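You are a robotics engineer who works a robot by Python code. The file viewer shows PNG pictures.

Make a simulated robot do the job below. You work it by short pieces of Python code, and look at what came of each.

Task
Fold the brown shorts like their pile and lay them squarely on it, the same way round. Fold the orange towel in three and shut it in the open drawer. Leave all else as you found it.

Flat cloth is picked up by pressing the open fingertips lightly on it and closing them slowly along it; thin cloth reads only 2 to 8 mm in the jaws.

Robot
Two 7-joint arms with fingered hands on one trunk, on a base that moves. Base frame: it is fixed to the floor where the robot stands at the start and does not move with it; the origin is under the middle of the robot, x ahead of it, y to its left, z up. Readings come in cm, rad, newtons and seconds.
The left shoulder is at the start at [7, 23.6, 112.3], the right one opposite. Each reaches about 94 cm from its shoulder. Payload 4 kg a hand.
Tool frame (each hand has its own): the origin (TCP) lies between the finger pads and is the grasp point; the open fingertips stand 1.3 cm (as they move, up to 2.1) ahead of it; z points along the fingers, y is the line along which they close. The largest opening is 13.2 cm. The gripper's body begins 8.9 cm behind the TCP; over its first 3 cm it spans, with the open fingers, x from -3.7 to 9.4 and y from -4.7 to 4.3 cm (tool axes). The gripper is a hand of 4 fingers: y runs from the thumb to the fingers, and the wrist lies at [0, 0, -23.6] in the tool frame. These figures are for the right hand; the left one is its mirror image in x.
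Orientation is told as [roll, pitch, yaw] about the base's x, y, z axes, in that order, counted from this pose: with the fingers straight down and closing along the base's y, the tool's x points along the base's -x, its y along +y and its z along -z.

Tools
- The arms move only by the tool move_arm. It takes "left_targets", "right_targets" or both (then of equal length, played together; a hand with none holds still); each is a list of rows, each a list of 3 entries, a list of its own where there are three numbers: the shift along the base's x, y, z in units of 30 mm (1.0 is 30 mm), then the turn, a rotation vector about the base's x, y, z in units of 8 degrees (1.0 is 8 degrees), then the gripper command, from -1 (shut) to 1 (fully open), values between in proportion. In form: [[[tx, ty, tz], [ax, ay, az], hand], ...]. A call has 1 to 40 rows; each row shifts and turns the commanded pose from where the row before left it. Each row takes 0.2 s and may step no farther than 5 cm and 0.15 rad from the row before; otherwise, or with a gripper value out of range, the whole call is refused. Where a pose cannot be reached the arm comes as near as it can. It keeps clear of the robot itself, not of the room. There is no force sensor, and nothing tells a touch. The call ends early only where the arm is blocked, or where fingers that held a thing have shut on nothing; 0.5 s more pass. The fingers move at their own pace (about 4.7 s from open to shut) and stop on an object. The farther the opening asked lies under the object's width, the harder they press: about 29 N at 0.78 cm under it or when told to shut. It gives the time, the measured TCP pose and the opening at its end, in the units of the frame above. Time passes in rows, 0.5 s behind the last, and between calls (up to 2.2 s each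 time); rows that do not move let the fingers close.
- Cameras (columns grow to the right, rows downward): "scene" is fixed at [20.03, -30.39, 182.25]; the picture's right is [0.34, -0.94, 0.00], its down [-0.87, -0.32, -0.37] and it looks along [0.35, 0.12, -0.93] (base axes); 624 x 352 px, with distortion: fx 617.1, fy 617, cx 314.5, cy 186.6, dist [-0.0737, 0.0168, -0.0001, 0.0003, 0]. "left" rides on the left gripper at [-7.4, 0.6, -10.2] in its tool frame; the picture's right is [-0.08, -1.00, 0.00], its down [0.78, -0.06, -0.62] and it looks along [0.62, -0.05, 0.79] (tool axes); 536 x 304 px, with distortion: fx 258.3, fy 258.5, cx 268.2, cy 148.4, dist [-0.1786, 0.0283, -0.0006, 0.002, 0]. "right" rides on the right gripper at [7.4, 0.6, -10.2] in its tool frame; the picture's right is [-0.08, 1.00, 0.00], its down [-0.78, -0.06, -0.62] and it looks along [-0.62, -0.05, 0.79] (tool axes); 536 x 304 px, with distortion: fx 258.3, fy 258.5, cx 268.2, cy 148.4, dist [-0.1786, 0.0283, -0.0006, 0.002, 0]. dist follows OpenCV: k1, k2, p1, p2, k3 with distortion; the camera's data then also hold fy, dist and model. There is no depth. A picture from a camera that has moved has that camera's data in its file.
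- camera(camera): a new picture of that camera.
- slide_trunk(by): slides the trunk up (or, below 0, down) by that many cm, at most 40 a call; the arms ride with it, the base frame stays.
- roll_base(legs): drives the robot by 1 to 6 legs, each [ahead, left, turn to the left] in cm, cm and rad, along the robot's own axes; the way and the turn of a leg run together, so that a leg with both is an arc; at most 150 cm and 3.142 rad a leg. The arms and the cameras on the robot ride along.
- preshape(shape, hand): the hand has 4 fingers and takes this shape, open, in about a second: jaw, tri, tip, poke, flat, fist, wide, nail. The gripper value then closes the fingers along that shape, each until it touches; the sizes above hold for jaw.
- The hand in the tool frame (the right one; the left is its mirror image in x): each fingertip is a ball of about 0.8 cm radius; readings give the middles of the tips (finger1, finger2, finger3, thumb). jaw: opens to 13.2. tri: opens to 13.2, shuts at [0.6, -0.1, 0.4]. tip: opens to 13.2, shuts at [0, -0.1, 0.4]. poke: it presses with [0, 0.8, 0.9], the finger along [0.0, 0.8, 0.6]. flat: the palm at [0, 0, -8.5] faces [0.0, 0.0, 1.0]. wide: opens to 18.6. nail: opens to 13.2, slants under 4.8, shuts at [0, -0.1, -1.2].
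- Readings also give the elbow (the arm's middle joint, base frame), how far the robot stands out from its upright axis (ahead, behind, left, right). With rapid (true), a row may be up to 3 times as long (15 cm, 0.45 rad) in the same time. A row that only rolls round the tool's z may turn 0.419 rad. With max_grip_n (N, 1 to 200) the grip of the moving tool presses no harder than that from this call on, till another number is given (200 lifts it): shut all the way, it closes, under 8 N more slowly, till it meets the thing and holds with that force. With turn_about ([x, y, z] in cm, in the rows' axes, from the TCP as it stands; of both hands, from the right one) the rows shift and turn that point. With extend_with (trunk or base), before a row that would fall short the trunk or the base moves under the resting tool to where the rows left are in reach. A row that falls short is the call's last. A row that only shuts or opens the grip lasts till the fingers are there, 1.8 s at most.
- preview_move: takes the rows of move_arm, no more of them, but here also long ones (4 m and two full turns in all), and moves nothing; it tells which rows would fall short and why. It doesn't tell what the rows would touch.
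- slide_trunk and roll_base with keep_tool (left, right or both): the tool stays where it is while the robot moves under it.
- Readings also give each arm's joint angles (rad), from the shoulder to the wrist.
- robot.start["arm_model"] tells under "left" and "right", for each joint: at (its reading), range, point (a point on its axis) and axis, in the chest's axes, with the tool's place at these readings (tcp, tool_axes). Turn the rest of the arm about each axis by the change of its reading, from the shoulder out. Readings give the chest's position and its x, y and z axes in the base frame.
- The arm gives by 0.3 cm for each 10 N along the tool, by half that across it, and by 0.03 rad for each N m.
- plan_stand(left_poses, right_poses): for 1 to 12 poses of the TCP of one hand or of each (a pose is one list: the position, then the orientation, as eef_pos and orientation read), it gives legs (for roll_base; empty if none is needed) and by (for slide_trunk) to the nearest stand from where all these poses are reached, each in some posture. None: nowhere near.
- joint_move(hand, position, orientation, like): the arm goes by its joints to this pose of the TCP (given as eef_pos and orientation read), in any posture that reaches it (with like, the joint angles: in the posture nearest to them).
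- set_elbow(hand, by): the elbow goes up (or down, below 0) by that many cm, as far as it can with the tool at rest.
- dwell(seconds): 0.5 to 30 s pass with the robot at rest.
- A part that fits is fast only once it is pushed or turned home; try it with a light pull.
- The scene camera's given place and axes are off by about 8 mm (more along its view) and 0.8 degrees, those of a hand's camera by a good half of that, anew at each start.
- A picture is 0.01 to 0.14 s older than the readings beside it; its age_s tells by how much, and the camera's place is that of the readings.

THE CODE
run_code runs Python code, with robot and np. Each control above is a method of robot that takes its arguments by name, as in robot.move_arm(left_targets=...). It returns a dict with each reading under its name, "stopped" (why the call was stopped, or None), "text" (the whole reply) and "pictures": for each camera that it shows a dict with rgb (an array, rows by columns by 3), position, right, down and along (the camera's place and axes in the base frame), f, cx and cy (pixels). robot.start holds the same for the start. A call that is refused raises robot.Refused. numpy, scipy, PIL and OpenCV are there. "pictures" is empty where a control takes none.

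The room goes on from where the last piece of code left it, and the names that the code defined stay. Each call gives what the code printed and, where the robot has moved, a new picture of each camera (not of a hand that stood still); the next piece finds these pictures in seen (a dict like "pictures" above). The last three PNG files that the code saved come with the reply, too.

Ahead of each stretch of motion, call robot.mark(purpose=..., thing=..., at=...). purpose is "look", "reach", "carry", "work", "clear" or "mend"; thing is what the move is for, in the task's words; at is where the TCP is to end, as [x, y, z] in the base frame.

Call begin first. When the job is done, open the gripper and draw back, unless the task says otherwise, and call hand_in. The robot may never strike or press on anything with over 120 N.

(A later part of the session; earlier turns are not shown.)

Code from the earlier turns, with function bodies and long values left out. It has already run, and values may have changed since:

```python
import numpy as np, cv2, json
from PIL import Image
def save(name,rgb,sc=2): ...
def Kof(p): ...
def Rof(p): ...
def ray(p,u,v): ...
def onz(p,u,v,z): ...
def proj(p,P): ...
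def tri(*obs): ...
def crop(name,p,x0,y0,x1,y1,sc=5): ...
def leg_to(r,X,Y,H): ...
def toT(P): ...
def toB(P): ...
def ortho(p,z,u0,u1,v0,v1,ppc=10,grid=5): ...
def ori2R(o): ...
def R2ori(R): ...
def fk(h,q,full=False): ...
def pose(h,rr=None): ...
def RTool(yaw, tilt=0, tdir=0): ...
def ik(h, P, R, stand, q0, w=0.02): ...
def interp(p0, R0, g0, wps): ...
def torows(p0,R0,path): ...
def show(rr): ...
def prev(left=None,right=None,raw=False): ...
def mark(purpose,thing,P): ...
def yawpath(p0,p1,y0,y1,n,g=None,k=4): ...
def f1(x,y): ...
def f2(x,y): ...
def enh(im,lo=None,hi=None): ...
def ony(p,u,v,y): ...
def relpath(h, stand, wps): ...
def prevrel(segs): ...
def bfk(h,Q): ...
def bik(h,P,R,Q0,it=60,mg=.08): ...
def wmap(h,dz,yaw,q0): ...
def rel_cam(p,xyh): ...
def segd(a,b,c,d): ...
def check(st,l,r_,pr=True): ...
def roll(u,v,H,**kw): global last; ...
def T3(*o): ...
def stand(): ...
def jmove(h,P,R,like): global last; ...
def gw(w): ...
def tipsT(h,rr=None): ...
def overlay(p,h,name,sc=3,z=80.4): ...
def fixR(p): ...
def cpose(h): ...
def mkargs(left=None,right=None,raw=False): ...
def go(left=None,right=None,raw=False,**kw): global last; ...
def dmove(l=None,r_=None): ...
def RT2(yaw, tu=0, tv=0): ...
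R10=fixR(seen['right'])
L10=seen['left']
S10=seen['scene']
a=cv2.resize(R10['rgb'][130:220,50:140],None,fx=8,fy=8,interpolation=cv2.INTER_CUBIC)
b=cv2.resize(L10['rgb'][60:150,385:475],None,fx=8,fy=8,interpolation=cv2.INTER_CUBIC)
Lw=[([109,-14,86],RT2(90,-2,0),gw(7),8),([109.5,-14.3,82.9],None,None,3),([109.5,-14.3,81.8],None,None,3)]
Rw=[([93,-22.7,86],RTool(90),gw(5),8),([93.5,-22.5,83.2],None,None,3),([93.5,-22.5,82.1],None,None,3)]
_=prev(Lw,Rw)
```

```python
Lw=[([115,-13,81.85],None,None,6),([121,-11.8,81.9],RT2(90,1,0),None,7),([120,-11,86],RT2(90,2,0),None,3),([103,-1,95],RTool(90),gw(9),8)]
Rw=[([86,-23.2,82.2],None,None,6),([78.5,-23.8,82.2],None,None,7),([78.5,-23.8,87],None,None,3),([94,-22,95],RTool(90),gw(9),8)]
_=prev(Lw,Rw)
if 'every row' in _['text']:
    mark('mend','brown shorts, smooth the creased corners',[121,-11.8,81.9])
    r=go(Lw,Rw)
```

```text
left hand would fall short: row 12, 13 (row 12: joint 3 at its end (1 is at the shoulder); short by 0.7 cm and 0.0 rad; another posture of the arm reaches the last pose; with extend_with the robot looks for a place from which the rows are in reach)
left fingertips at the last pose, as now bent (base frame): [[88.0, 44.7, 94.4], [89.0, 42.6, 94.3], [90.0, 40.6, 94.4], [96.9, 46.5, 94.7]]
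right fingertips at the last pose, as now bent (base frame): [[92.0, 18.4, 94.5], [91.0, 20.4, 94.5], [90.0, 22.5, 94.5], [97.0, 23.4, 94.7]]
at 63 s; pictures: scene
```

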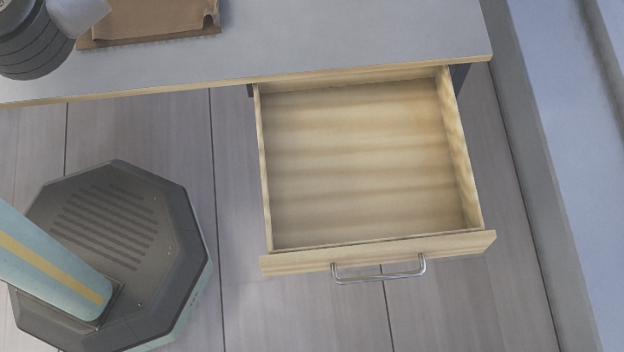

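```python
Lw=[([114,-13,81.85],None,gw(9.4),6),([118.3,-11.8,81.85],RT2(90,-1,0),gw(12),7),([117.5,-11,86],RT2(90,1,0),None,3),([101,0,95],RTool(90),gw(9),8)]
_=prev(Lw,Rw)
if 'every row' in _['text']:
    mark('mend','brown shorts, smooth the creased corners',[118.3,-11.8,81.9])
    r=go(Lw,Rw)
```

```text
every row is in reach
left fingertips at the last pose, as now bent (base frame): [[85.8, 44.8, 94.4], [86.8, 42.7, 94.3], [87.8, 40.7, 94.4], [94.7, 46.6, 94.6]]
right fingertips at the last pose, as now bent (base frame): [[92.0, 18.4, 94.5], [91.0, 20.4, 94.5], [90.0, 22.5, 94.5], [97.0, 23.4, 94.7]]
left aim-measured [-0.06  0.    0.13]
right aim-measured [ 0.02 -0.19  0.01]
t 68.3 stopped None
left [101.06  -0.    94.87] ori [-0.17  0.11 89.82] w 8.83 q [ 1.9   0.4  -1.97  1.93 -1.22  0.19  0.45] elb [106.17  26.9  135.3 ]
   tips [[-2.28, 5.14, 0.39], [0.04, 5.09, 0.56], [2.31, 5.03, 0.48], [0.06, -5.2, 0.37]]
right [ 93.98 -21.81  94.99] ori [ 0.11 -0.17 89.94] w 8.43 q [ 1.89  0.48 -1.99  1.78 -1.25  0.22 -0.83] elb [ 69.51 -34.76 134.39]
   tips [[2.33, 5.08, 0.56], [0.01, 5.11, 0.63], [-2.27, 5.17, 0.6], [-0.03, -5.2, 0.4]]
base [55.57 16.76] -30.3 chest z 125.64
at 68 s; pictures: scene, right, left
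```

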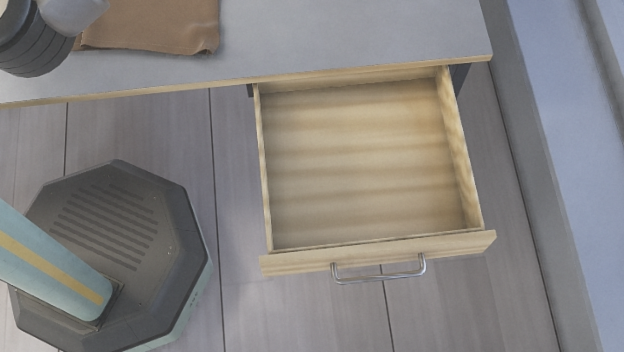

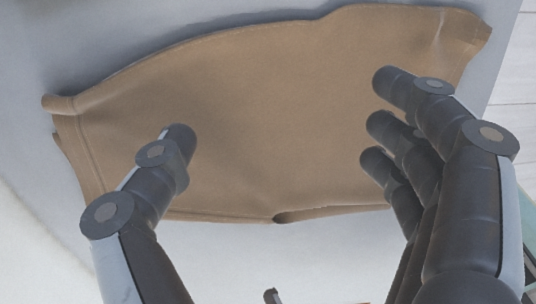

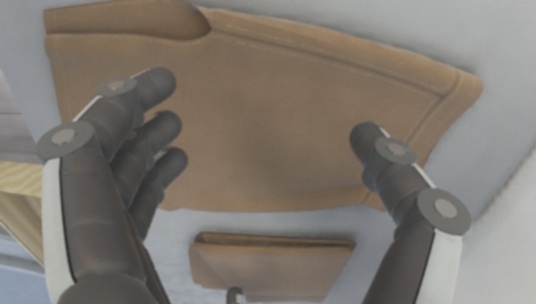

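```python
R11=fixR(seen['right']);L11=seen['left'];S11=seen['scene']
Image.fromarray(np.hstack([ortho(R11,80.8,68,132,-35,10,16,grid=2),ortho(L11,80.8,68,132,-35,10,16,grid=2)])).save('a.png')
crop('b.png',S11,60,0,240,70,8)
save('c.png',enh(L11['rgb'],60,200),3)
```

```text
at 68 s; pictures: a.png, b.png, c.png
```

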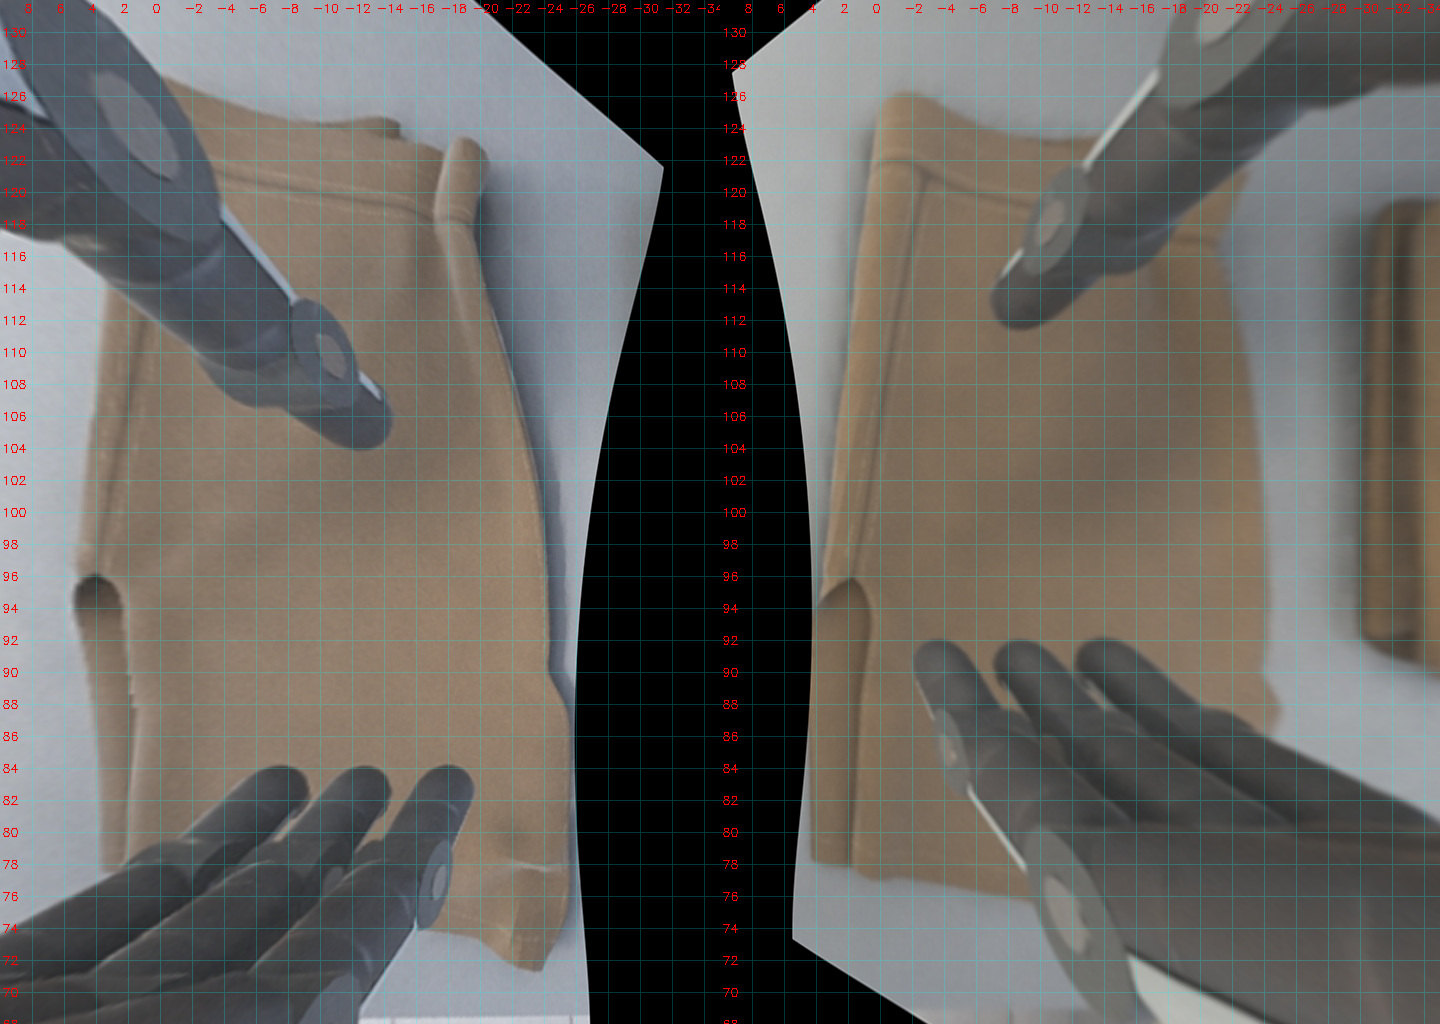

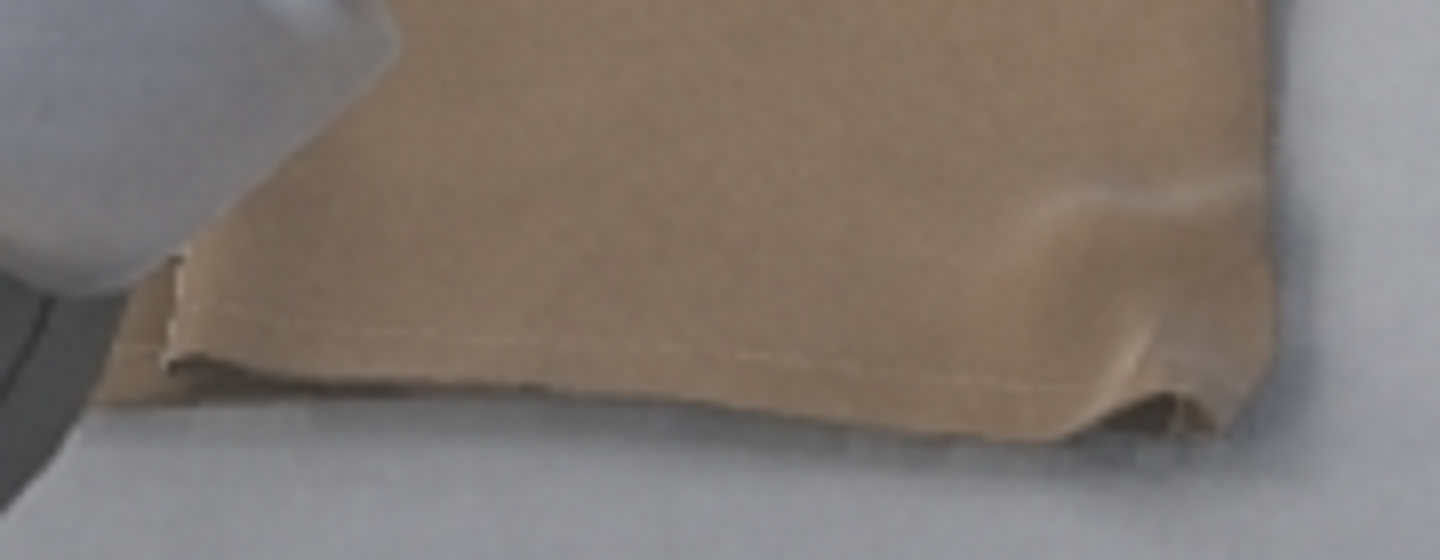

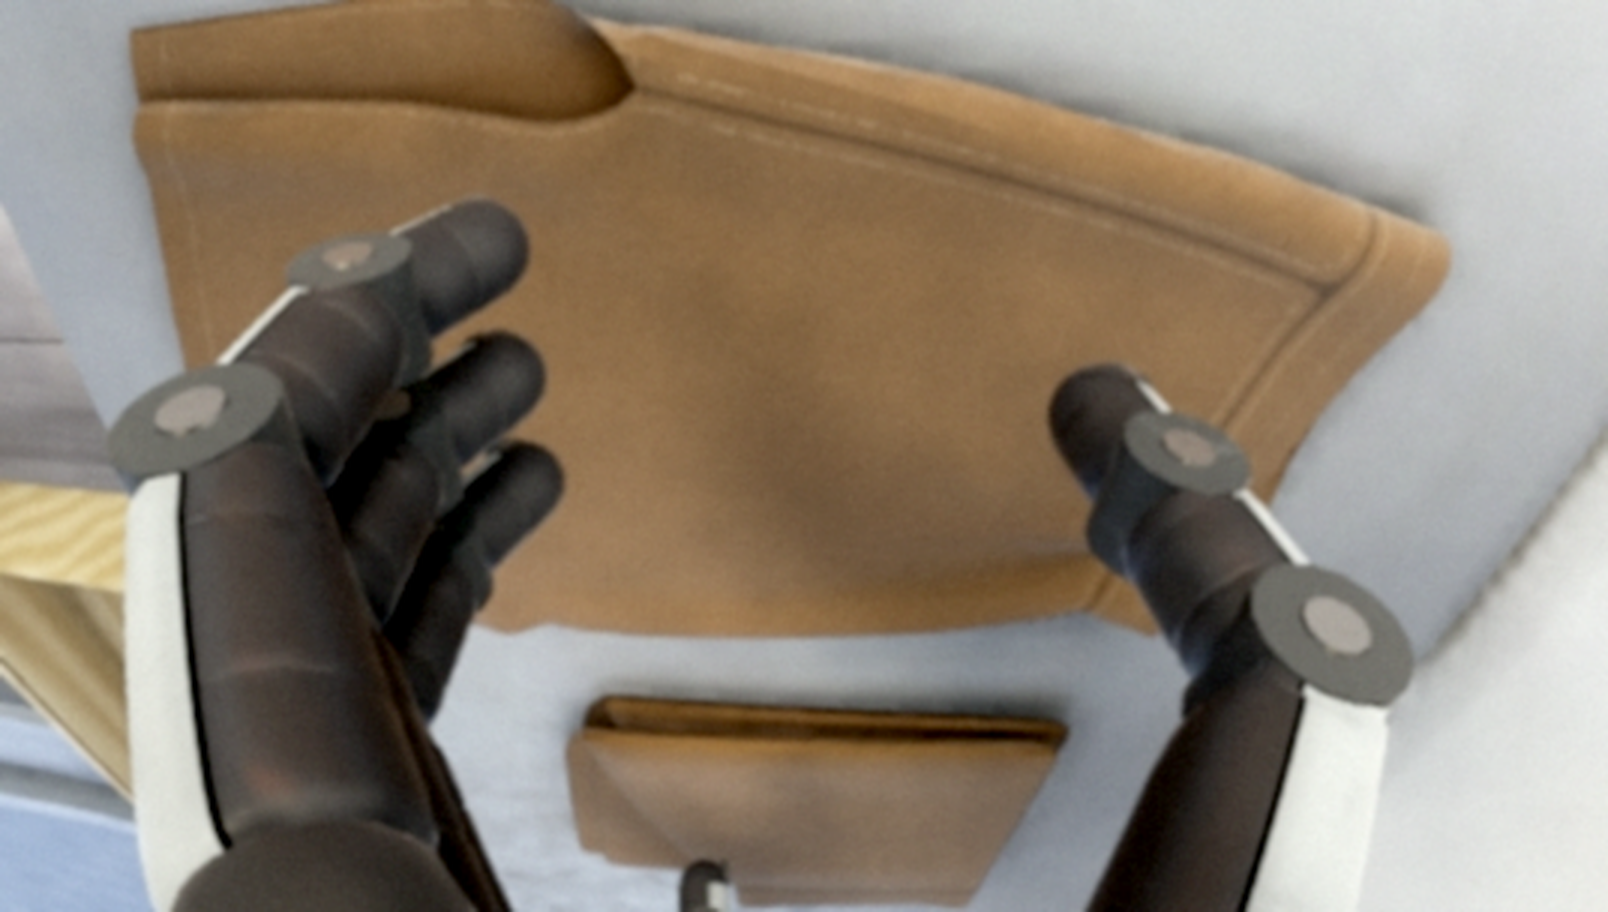

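```python
Lw=[([111,-11,86],RT2(86,-2,0),gw(9),7),([112,-12,83],None,None,3),([112,-12,81.65],None,None,3),([112,-12,81.65],None,None,1),([114.9,-6.4,81.65],RT2(95,-2,0),None,10)]
Rw=[([86.5,-17.5,86],RT2(86,-2,0),gw(9),7),([86,-17,83.3],None,None,3),([86,-17,82.05],None,None,3),([86,-17,82.05],None,None,1),([89.7,-15.4,82.05],RT2(95,-2,0),None,10)]
_=prev(Lw,Rw)
if 'every row' in _['text']:
    mark('mend','brown shorts, slide the upper layer back',[114.9,-6.4,81.65])
    r=go(Lw,Rw)
```

```text
every row is in reach
left fingertips at the last pose, as now bent (base frame): [[100.4, 44.3, 81.2], [101.6, 42.4, 81.2], [102.9, 40.4, 81.2], [110.4, 47.7, 81.0]]
right fingertips at the last pose, as now bent (base frame): [[84.0, 21.3, 81.5], [82.8, 23.3, 81.5], [81.6, 25.2, 81.5], [91.6, 28.6, 81.4]]
left aim-measured [-0.1   0.02  0.04]
right aim-measured [ 0.09 -0.24 -0.04]
t 73.6 stopped None
left [115.    -6.42  81.61] ori [ 2.01 -0.23 94.98] w 8.99 q [ 1.61  0.13 -2.18  1.05 -1.05  0.35  0.04] elb [104.45  17.48 125.19]
   tips [[-2.32, 5.29, 0.44], [0.02, 5.3, 0.51], [2.33, 5.29, 0.52], [-0.02, -5.46, 0.38]]
right [ 89.61 -15.16  82.09] ori [ 1.6  -0.4  95.21] w 9.02 q [ 1.64  0.39 -2.07  1.85 -1.11 -0.04 -0.76] elb [ 72.97 -33.34 126.61]
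   tips [[2.35, 5.3, 0.53], [0.0, 5.33, 0.52], [-2.29, 5.29, 0.63], [0.01, -5.53, 0.31]]
base [55.57 16.76] -30.3 chest z 125.61
at 74 s; pictures: scene, right, left
```

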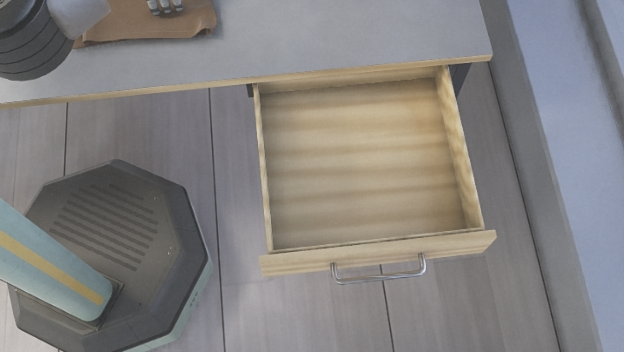

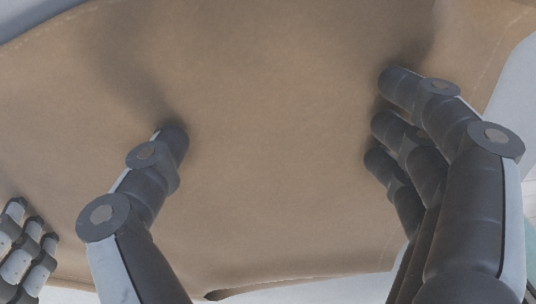

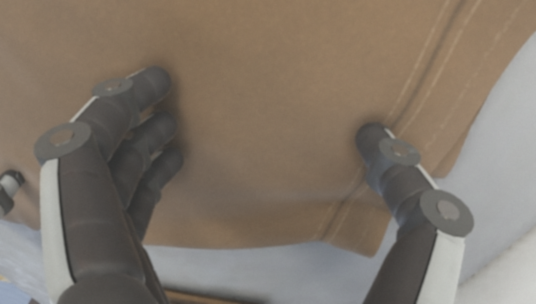

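```python
R12=fixR(seen['right']);L12=seen['left'];S12=seen['scene']
Image.fromarray(np.hstack([ortho(R12,80.8,68,132,-35,10,16,grid=2),ortho(L12,80.6,68,132,-35,10,16,grid=2)])).save('a.png')
Image.fromarray(np.vstack([ortho(x,80.6,68,92,-32,12,16,grid=2) for x in(S10,S11,S12)])).save('b.png')
save('c.png',enh(L12['rgb'],60,200),3)
```

```text
at 74 s; pictures: a.png, b.png, c.png
```

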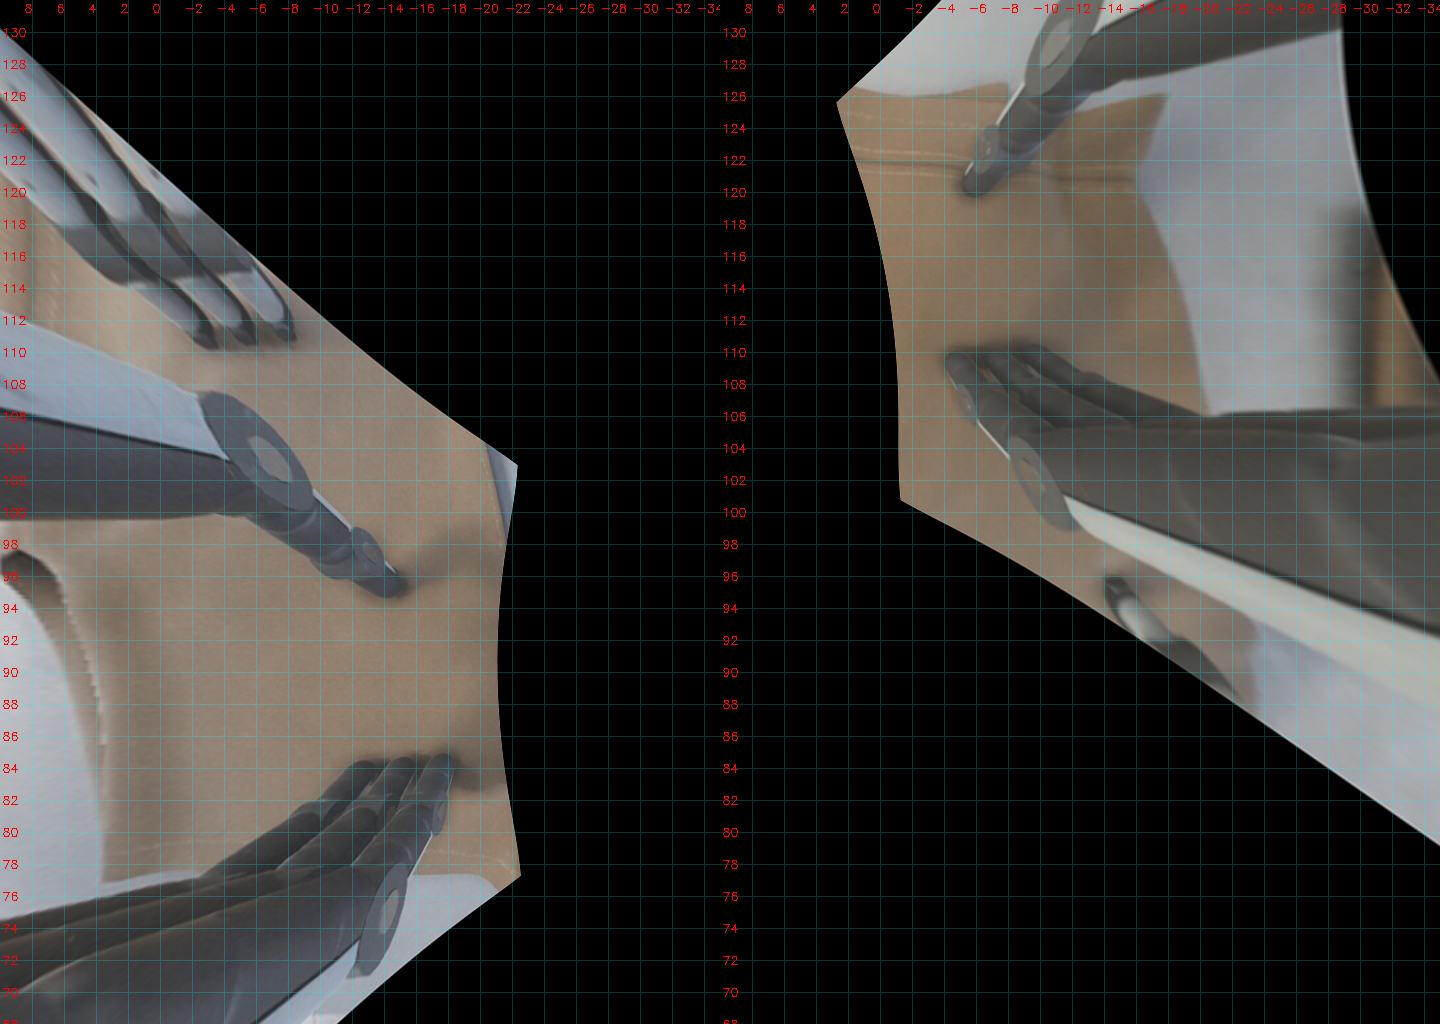

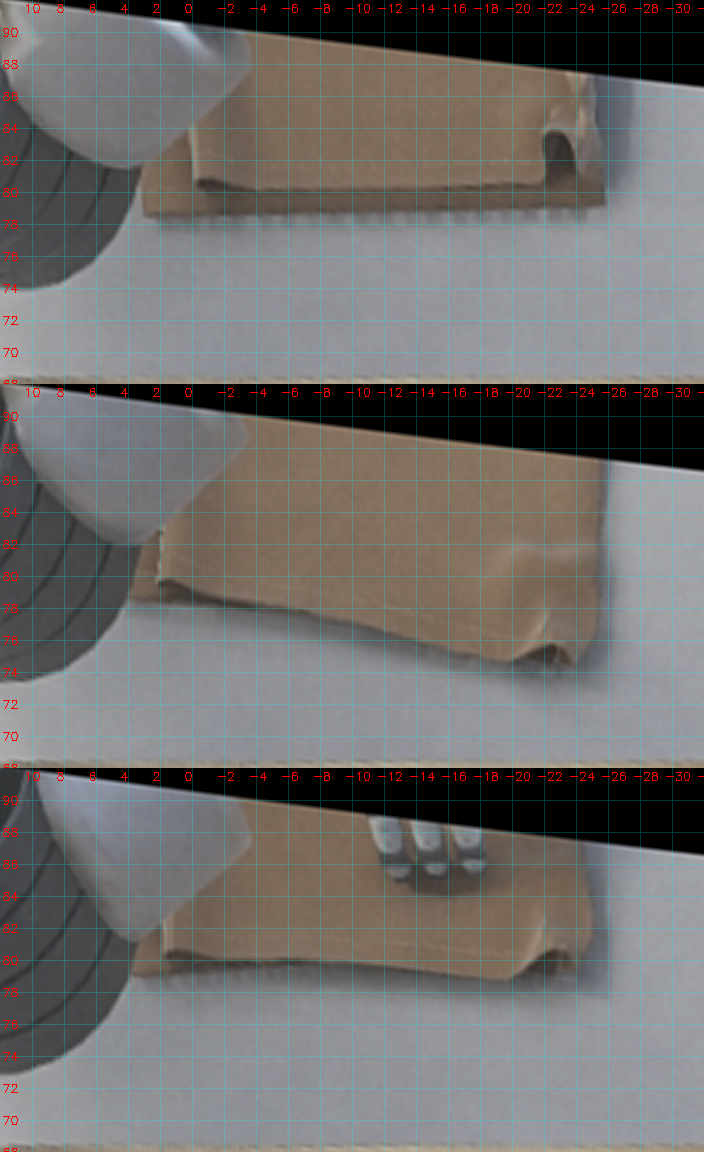

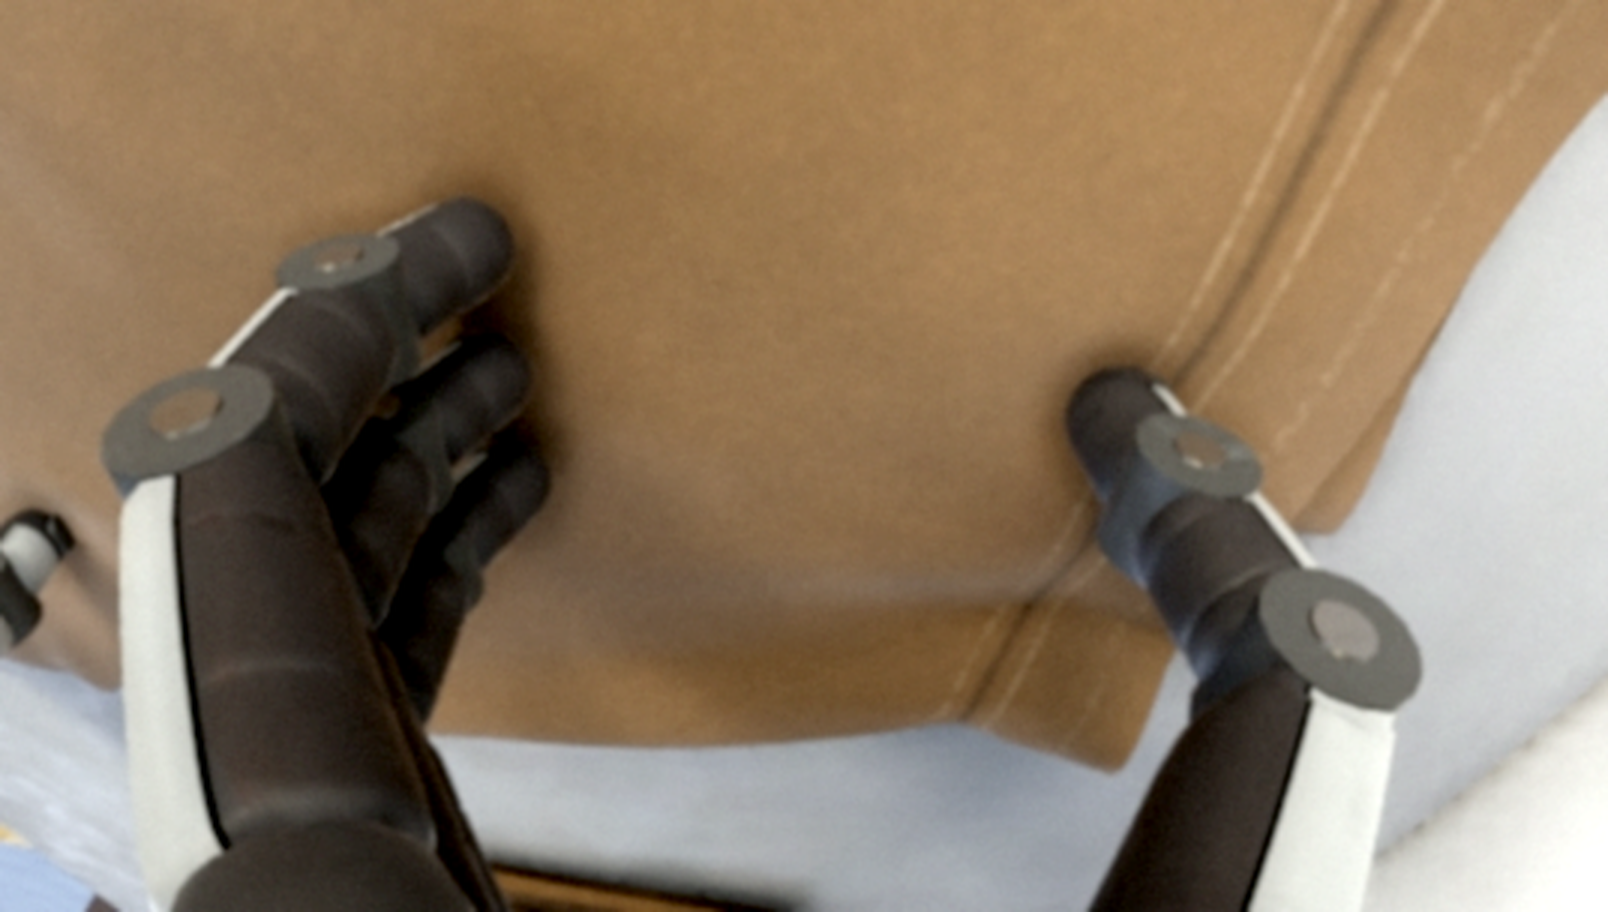

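```python
Lw=[([115,-6.4,85],None,None,3),([108,-2,99],RTool(90),gw(13.2),9)]
Rw=[([89.6,-15.2,85.5],None,None,3),([90,-25,99],RTool(90),gw(13.2),9)]
_=prev(Lw,Rw)
if 'every row' in _['text']:
    mark('mend','brown shorts',[108,-2,99])
    r=go(Lw,Rw)
```

```text
every row is in reach
left fingertips at the last pose, as now bent (base frame): [[92.1, 45.7, 98.4], [93.1, 43.6, 98.4], [94.2, 41.5, 98.4], [102.7, 48.3, 98.5]]
right fingertips at the last pose, as now bent (base frame): [[87.9, 13.0, 98.5], [86.9, 15.1, 98.3], [85.9, 17.2, 98.3], [96.6, 19.9, 98.6]]
left aim-measured [-0.16  0.06  0.06]
right aim-measured [ 0.06 -0.2   0.04]
t 76.5 stopped None
left [108.16  -2.06  98.94] ori [ 0.17  0.11 90.17] w 13.21 q [ 1.98  0.37 -2.02  1.67 -1.24  0.35  0.23] elb [105.26  26.12 137.69]
   tips [[-2.33, 7.41, 0.52], [-0.01, 7.4, 0.56], [2.31, 7.42, 0.56], [0.0, -7.62, 0.35]]
right [ 89.94 -24.8   98.96] ori [ 0.29 -0.11 90.  ] w 13.18 q [ 2.04  0.61 -2.05  1.91 -1.25  0.29 -0.84] elb [ 64.62 -36.48 137.89]
   tips [[2.28, 7.39, 0.52], [-0.05, 7.43, 0.53], [-2.32, 7.41, 0.49], [0.01, -7.5, 0.43]]
base [55.57 16.76] -30.3 chest z 125.65
at 77 s; pictures: scene, right, left
```

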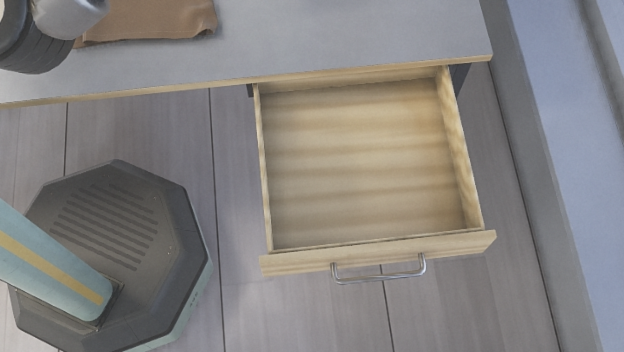

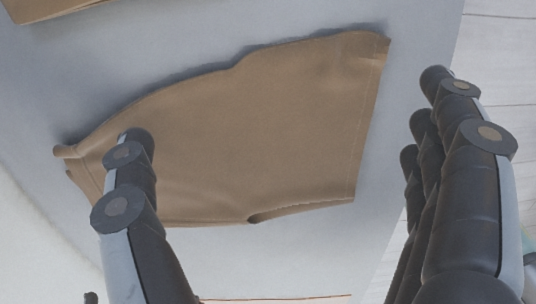

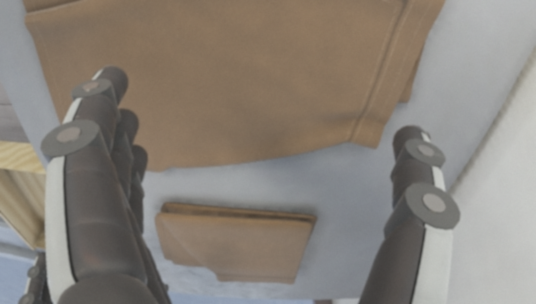

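```python
R13=fixR(seen['right']);L13=seen['left'];S13=seen['scene']
Image.fromarray(np.hstack([ortho(R13,80.6,70,132,-30,14,17,grid=2),ortho(L13,80.6,70,132,-30,14,17,grid=2)])).save('a.png')
save('b.png',enh(R13['rgb'],40,200),3)
save('c.png',enh(L13['rgb'],60,200),3)
```

```text
at 77 s; pictures: a.png, b.png, c.png
```

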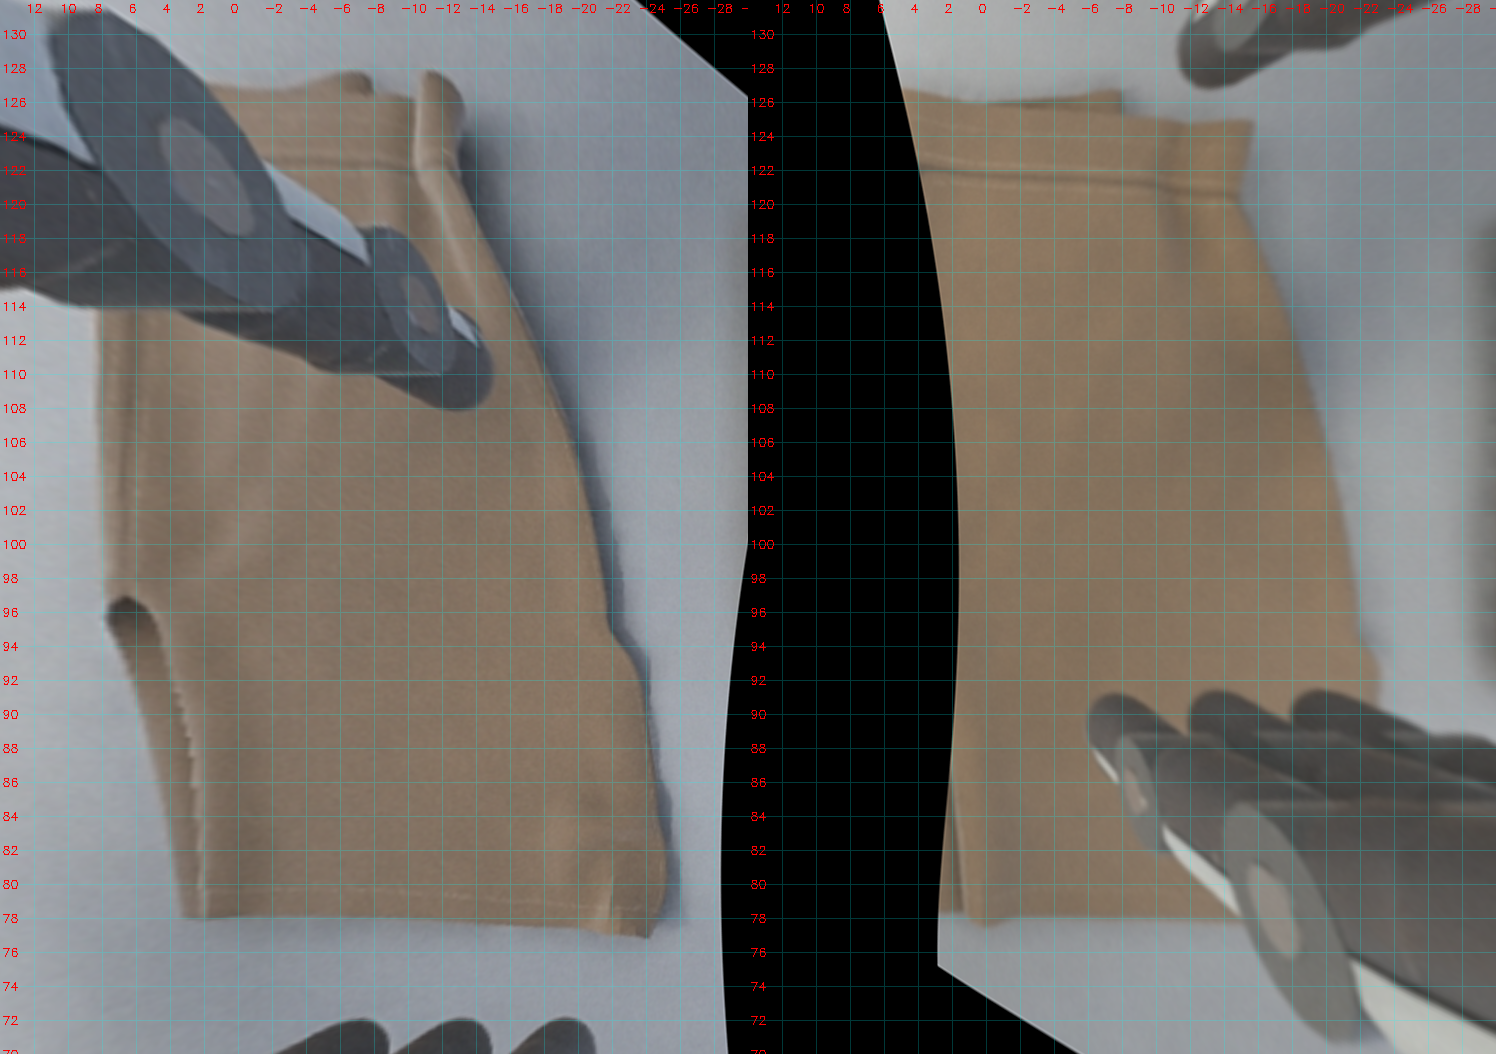

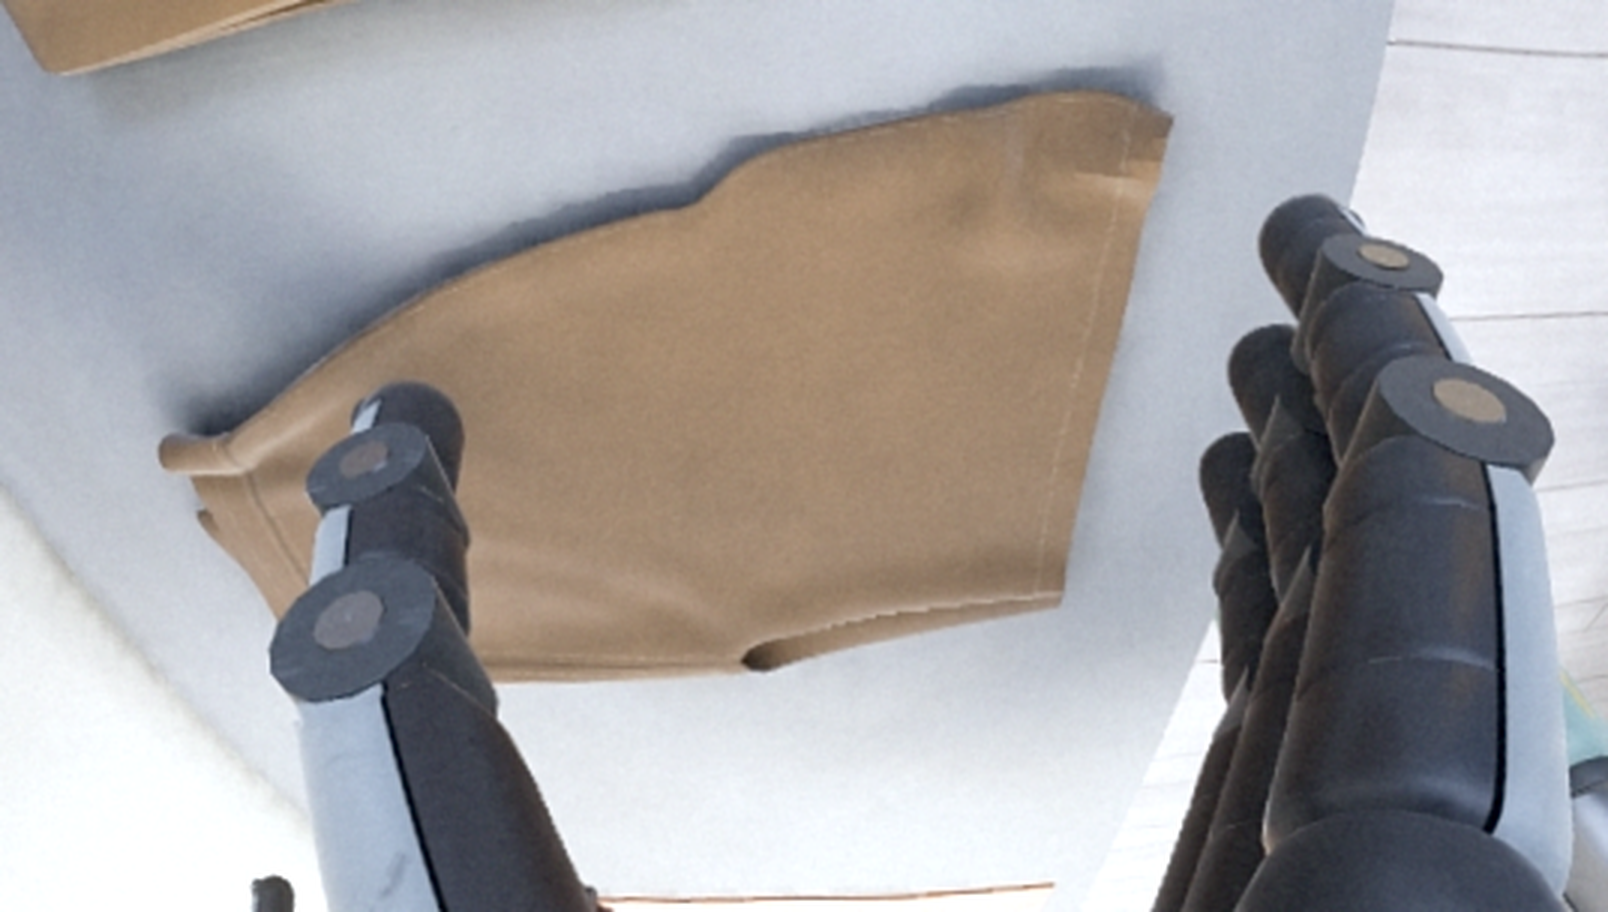

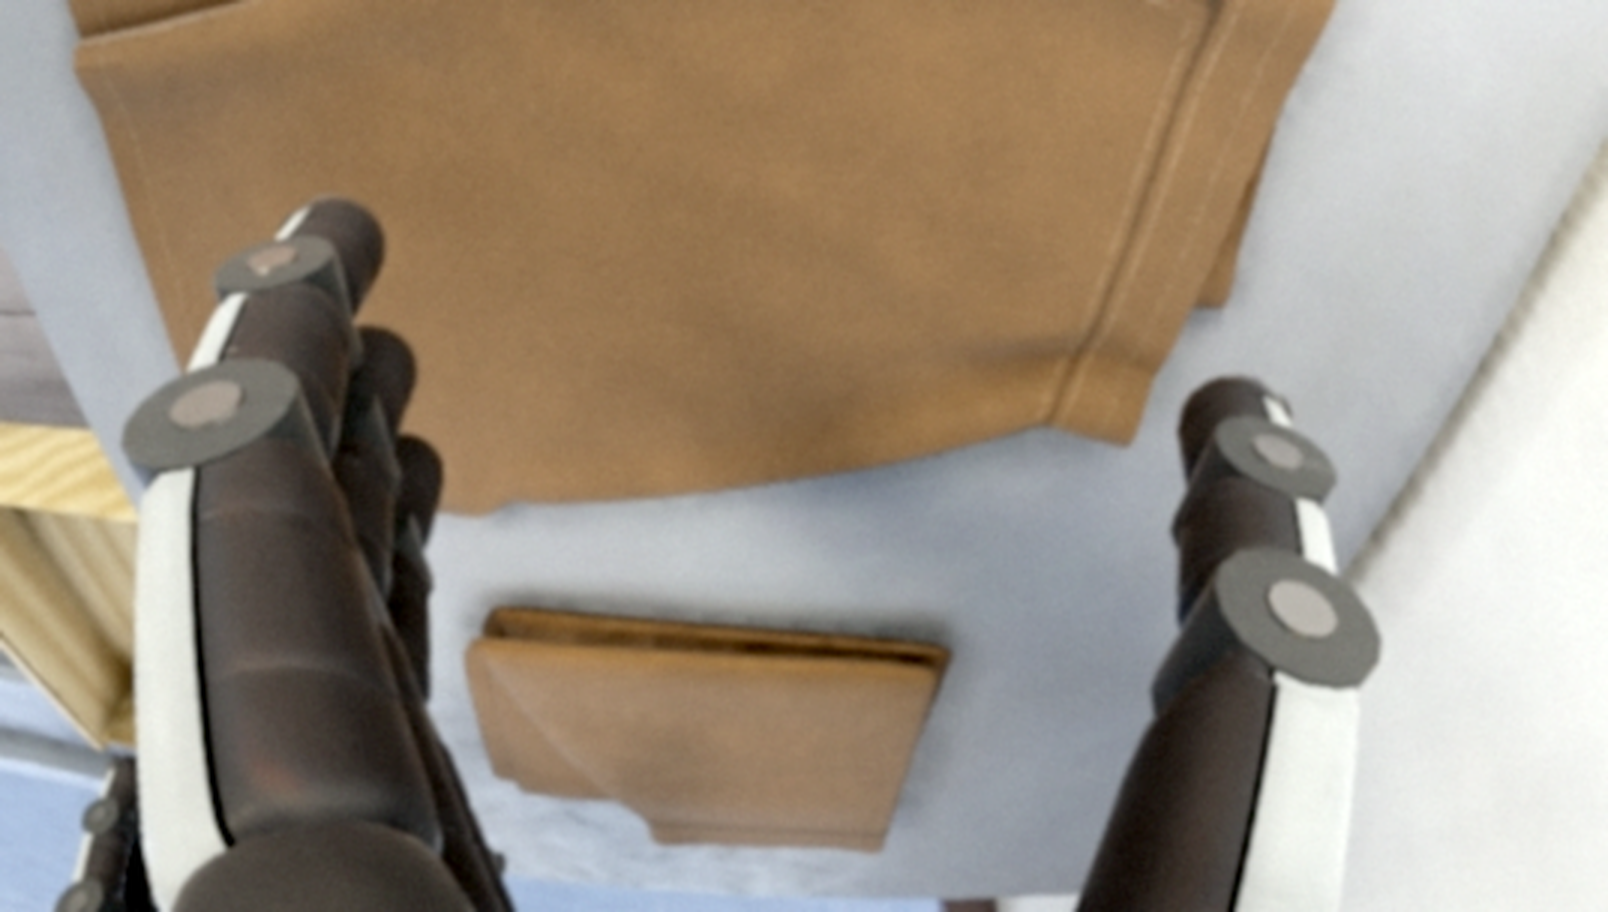

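```python
st=stand()
Fp=[([122,-11.5,81.8],RT2(178,10,0)),([122.3,-7,87],RT2(179,8,0)),([122.8,1,94],RT2(181,6,0)),([123.3,9,97],RT2(183,4,-5)),([123.5,17,93],RT2(185,2,-10)),([123.8,10,91],RT2(186,3,0)),([124,2,88],RT2(187,5,5)),([124.3,-4,82.6],RT2(187,8,5))]
Np=[([79,-21.5,82],RT2(0,0,5)),([79.5,-17,90],RT2(1,0,5)),([80.5,-8,100],RT2(3,0,0)),([81.5,2,105],RT2(5,-5,0)),([82,11,103],RT2(7,-8,-5)),([82.3,1,100],RT2(8,-3,0)),([82.8,-10,93],RT2(9,0,5)),([83.2,-19.6,83],RT2(9,0,8))]
print(prevrel([(st,f,n) for f,n in zip(Fp,Np)]))
for f,n in zip(Fp,Np): check(st,f,n)
print('corner',T3((R13,55,151),(L13,377,147)),'band',T3((R13,76,146),(L13,351,141.5)))
```

```text
every row is in reach
(np.float64(55.57), np.float64(16.76), -30.33, 125.65)  l rel [ 72.   9. -44.] q [ 1.45 -0.2  -2.34  0.37 -1.07  0.46  1.29] e 0.0 | r rel [ 40. -21. -44.] q [ 1.48  0.87 -1.91  2.08 -1.19 -0.17  0.63] e 0.0 | gap 35
(np.float64(55.57), np.float64(16.76), -30.33, 125.65)  l rel [ 70.  13. -39.] q [ 1.56  0.09 -1.95  0.77 -1.26  0.13  1.23] e 0.0 | r rel [ 38. -17. -36.] q [ 1.77  0.77 -1.98  2.26 -1.2  -0.01  0.9 ] e 0.0 | gap 39
(np.float64(55.57), np.float64(16.76), -30.33, 125.65)  l rel [ 66.  20. -32.] q [ 1.79  0.36 -2.06  1.19 -1.25  0.24  1.39] e 0.0 | r rel [ 34.  -9. -26.] q [ 2.12  0.44 -1.93  2.39 -1.13  0.26  1.34] e 0.0 | gap 38
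(np.float64(55.57), np.float64(16.76), -30.33, 125.65)  l rel [ 62.  28. -29.] q [ 1.87  0.66 -2.02  1.44 -1.24  0.23  1.36] e 0.0 | r rel [ 30.   0. -21.] q [ 2.22  0.16 -1.78  2.24 -1.07  0.53  1.51] e 0.0 | gap 33
(np.float64(55.57), np.float64(16.76), -30.33, 125.65)  l rel [ 59.  35. -33.] q [ 1.74  0.94 -1.89  1.54 -1.22  0.15  1.23] e 0.0 | r rel [ 26.   8. -23.] q [ 2.23 -0.19 -1.75  2.04 -1.05  0.6   1.62] e 0.0 | gap 23
(np.float64(55.57), np.float64(16.76), -30.33, 125.65)  l rel [ 62.  29. -35.] q [ 1.75  0.59 -2.03  1.32 -1.25  0.18  1.37] e 0.0 | r rel [ 31.  -0. -26.] q [ 2.11  0.14 -1.85  2.25 -1.08  0.35  1.44] e 0.0 | gap 33
(np.float64(55.57), np.float64(16.76), -30.33, 125.65)  l rel [ 67.  22. -38.] q [ 1.65  0.26 -2.06  0.96 -1.28  0.21  1.37] e 0.0 | r rel [ 37.  -9. -33.] q [ 1.86  0.53 -1.97  2.25 -1.14  0.08  1.  ] e 0.0 | gap 38
(np.float64(55.57), np.float64(16.76), -30.33, 125.65)  l rel [ 70.  17. -43.] q [ 1.46 -0.03 -2.04  0.45 -1.26  0.2   1.21] e 0.0 | r rel [ 42. -17. -43.] q [ 1.52  0.77 -1.9   1.98 -1.16 -0.06  0.49] e 0.0 | gap 38
corner (array([123.59, -13.76,  83.04]), [0.11, 0.11]) band (array([120.06, -13.71,  82.16]), [0.04, 0.04])
at 77 s; pictures: scene
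```

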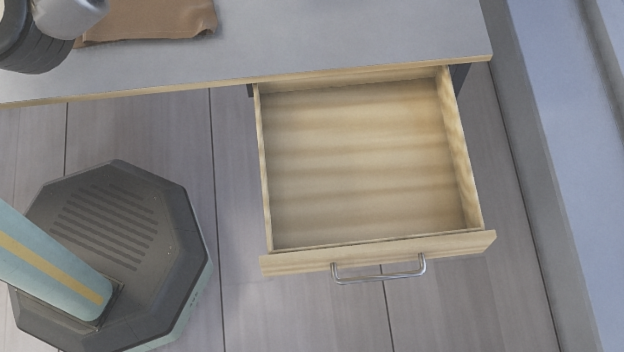

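```python
Lw=[([115,-8,93],RT2(135,5,0),gw(9.4),7),([121.3,-12.2,85.5],RT2(178,10,0),gw(5.5),7),([121.3,-12.2,82],None,None,4)]
Rw=[([84,-23.5,93],RT2(45,0,2),gw(9.4),7),([79.3,-22.6,85.5],RT2(0,0,5),gw(5.5),7),([79.3,-22.6,82],None,None,4)]
_=prev(Lw,Rw)
if 'every row' in _['text']:
    mark('mend','brown shorts, corners of the upper half',[121.3,-12.2,82])
    r=go(Lw,Rw)
```

```text
every row is in reach
left fingertips at the last pose, as now bent (base frame): [[115.4, 35.0, 81.0], [117.5, 35.9, 81.2], [119.5, 36.9, 81.7], [111.3, 49.6, 81.6]]
right fingertips at the last pose, as now bent (base frame): [[75.7, 20.5, 82.0], [77.8, 21.5, 82.0], [79.8, 22.5, 82.0], [84.3, 8.2, 80.9]]
left aim-measured [-0.26  0.21  0.17]
right aim-measured [ 0.07 -0.14  0.01]
t 80.7 stopped None
left [121.56 -12.41  81.83] ori [ -0.52   9.91 177.9 ] w 5.46 q [ 1.44 -0.18 -2.14  0.37 -1.16  0.29  1.18] elb [ 97.58   8.95 119.61]
   tips [[-2.38, 3.53, 0.49], [-0.07, 3.48, 0.46], [2.27, 3.52, 0.52], [0.0, -3.65, 0.39]]
right [ 79.23 -22.46  81.99] ori [ 4.81  0.34 -0.13] w 5.49 q [ 1.64  0.84 -2.09  2.1  -1.08 -0.13  0.67] elb [ 59.45 -40.86 125.69]
   tips [[2.41, 3.56, 0.52], [0.0, 3.5, 0.43], [-2.32, 3.55, 0.48], [-0.09, -3.65, 0.29]]
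base [55.57 16.76] -30.3 chest z 125.66
at 81 s; pictures: scene, right, left
```

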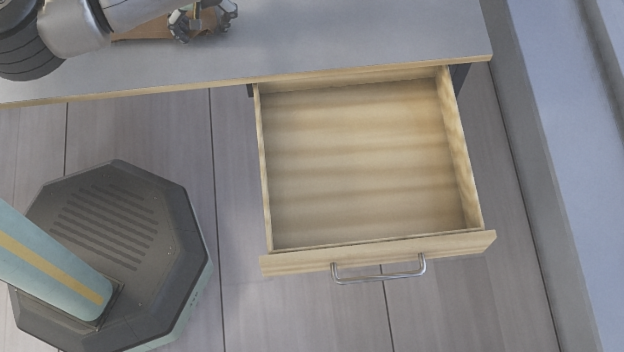

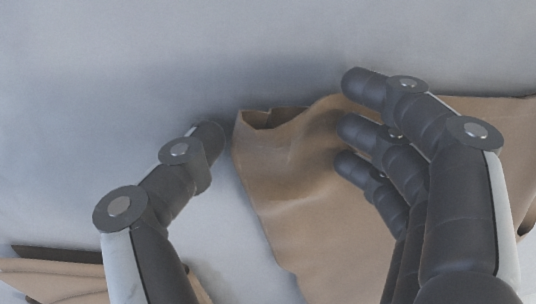

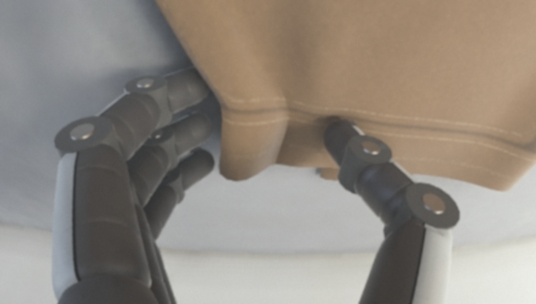

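```python
R14=fixR(seen['right']);L14=seen['left']
overlay(R14,'right','a.png',z=80.2);overlay(L14,'left','b.png',z=80)
print(tipsT('right'),tipsT('left'))
print('hem corner',T3((R14,238,111),(R13,390.5,39)))
```

```text
[[ 76.82 -18.86  81.78]
 [ 79.23 -18.93  81.86]
 [ 81.55 -18.88  81.8 ]
 [ 79.3  -26.07  81.39]] [[119.18 -15.85  80.91]
 [121.45 -15.89  81.33]
 [123.76 -16.01  81.68]
 [121.75  -8.77  81.48]]
hem corner (array([ 77.5 , -24.38,  81.95]), [0.14, 0.14])
at 81 s; pictures: a.png, b.png
```

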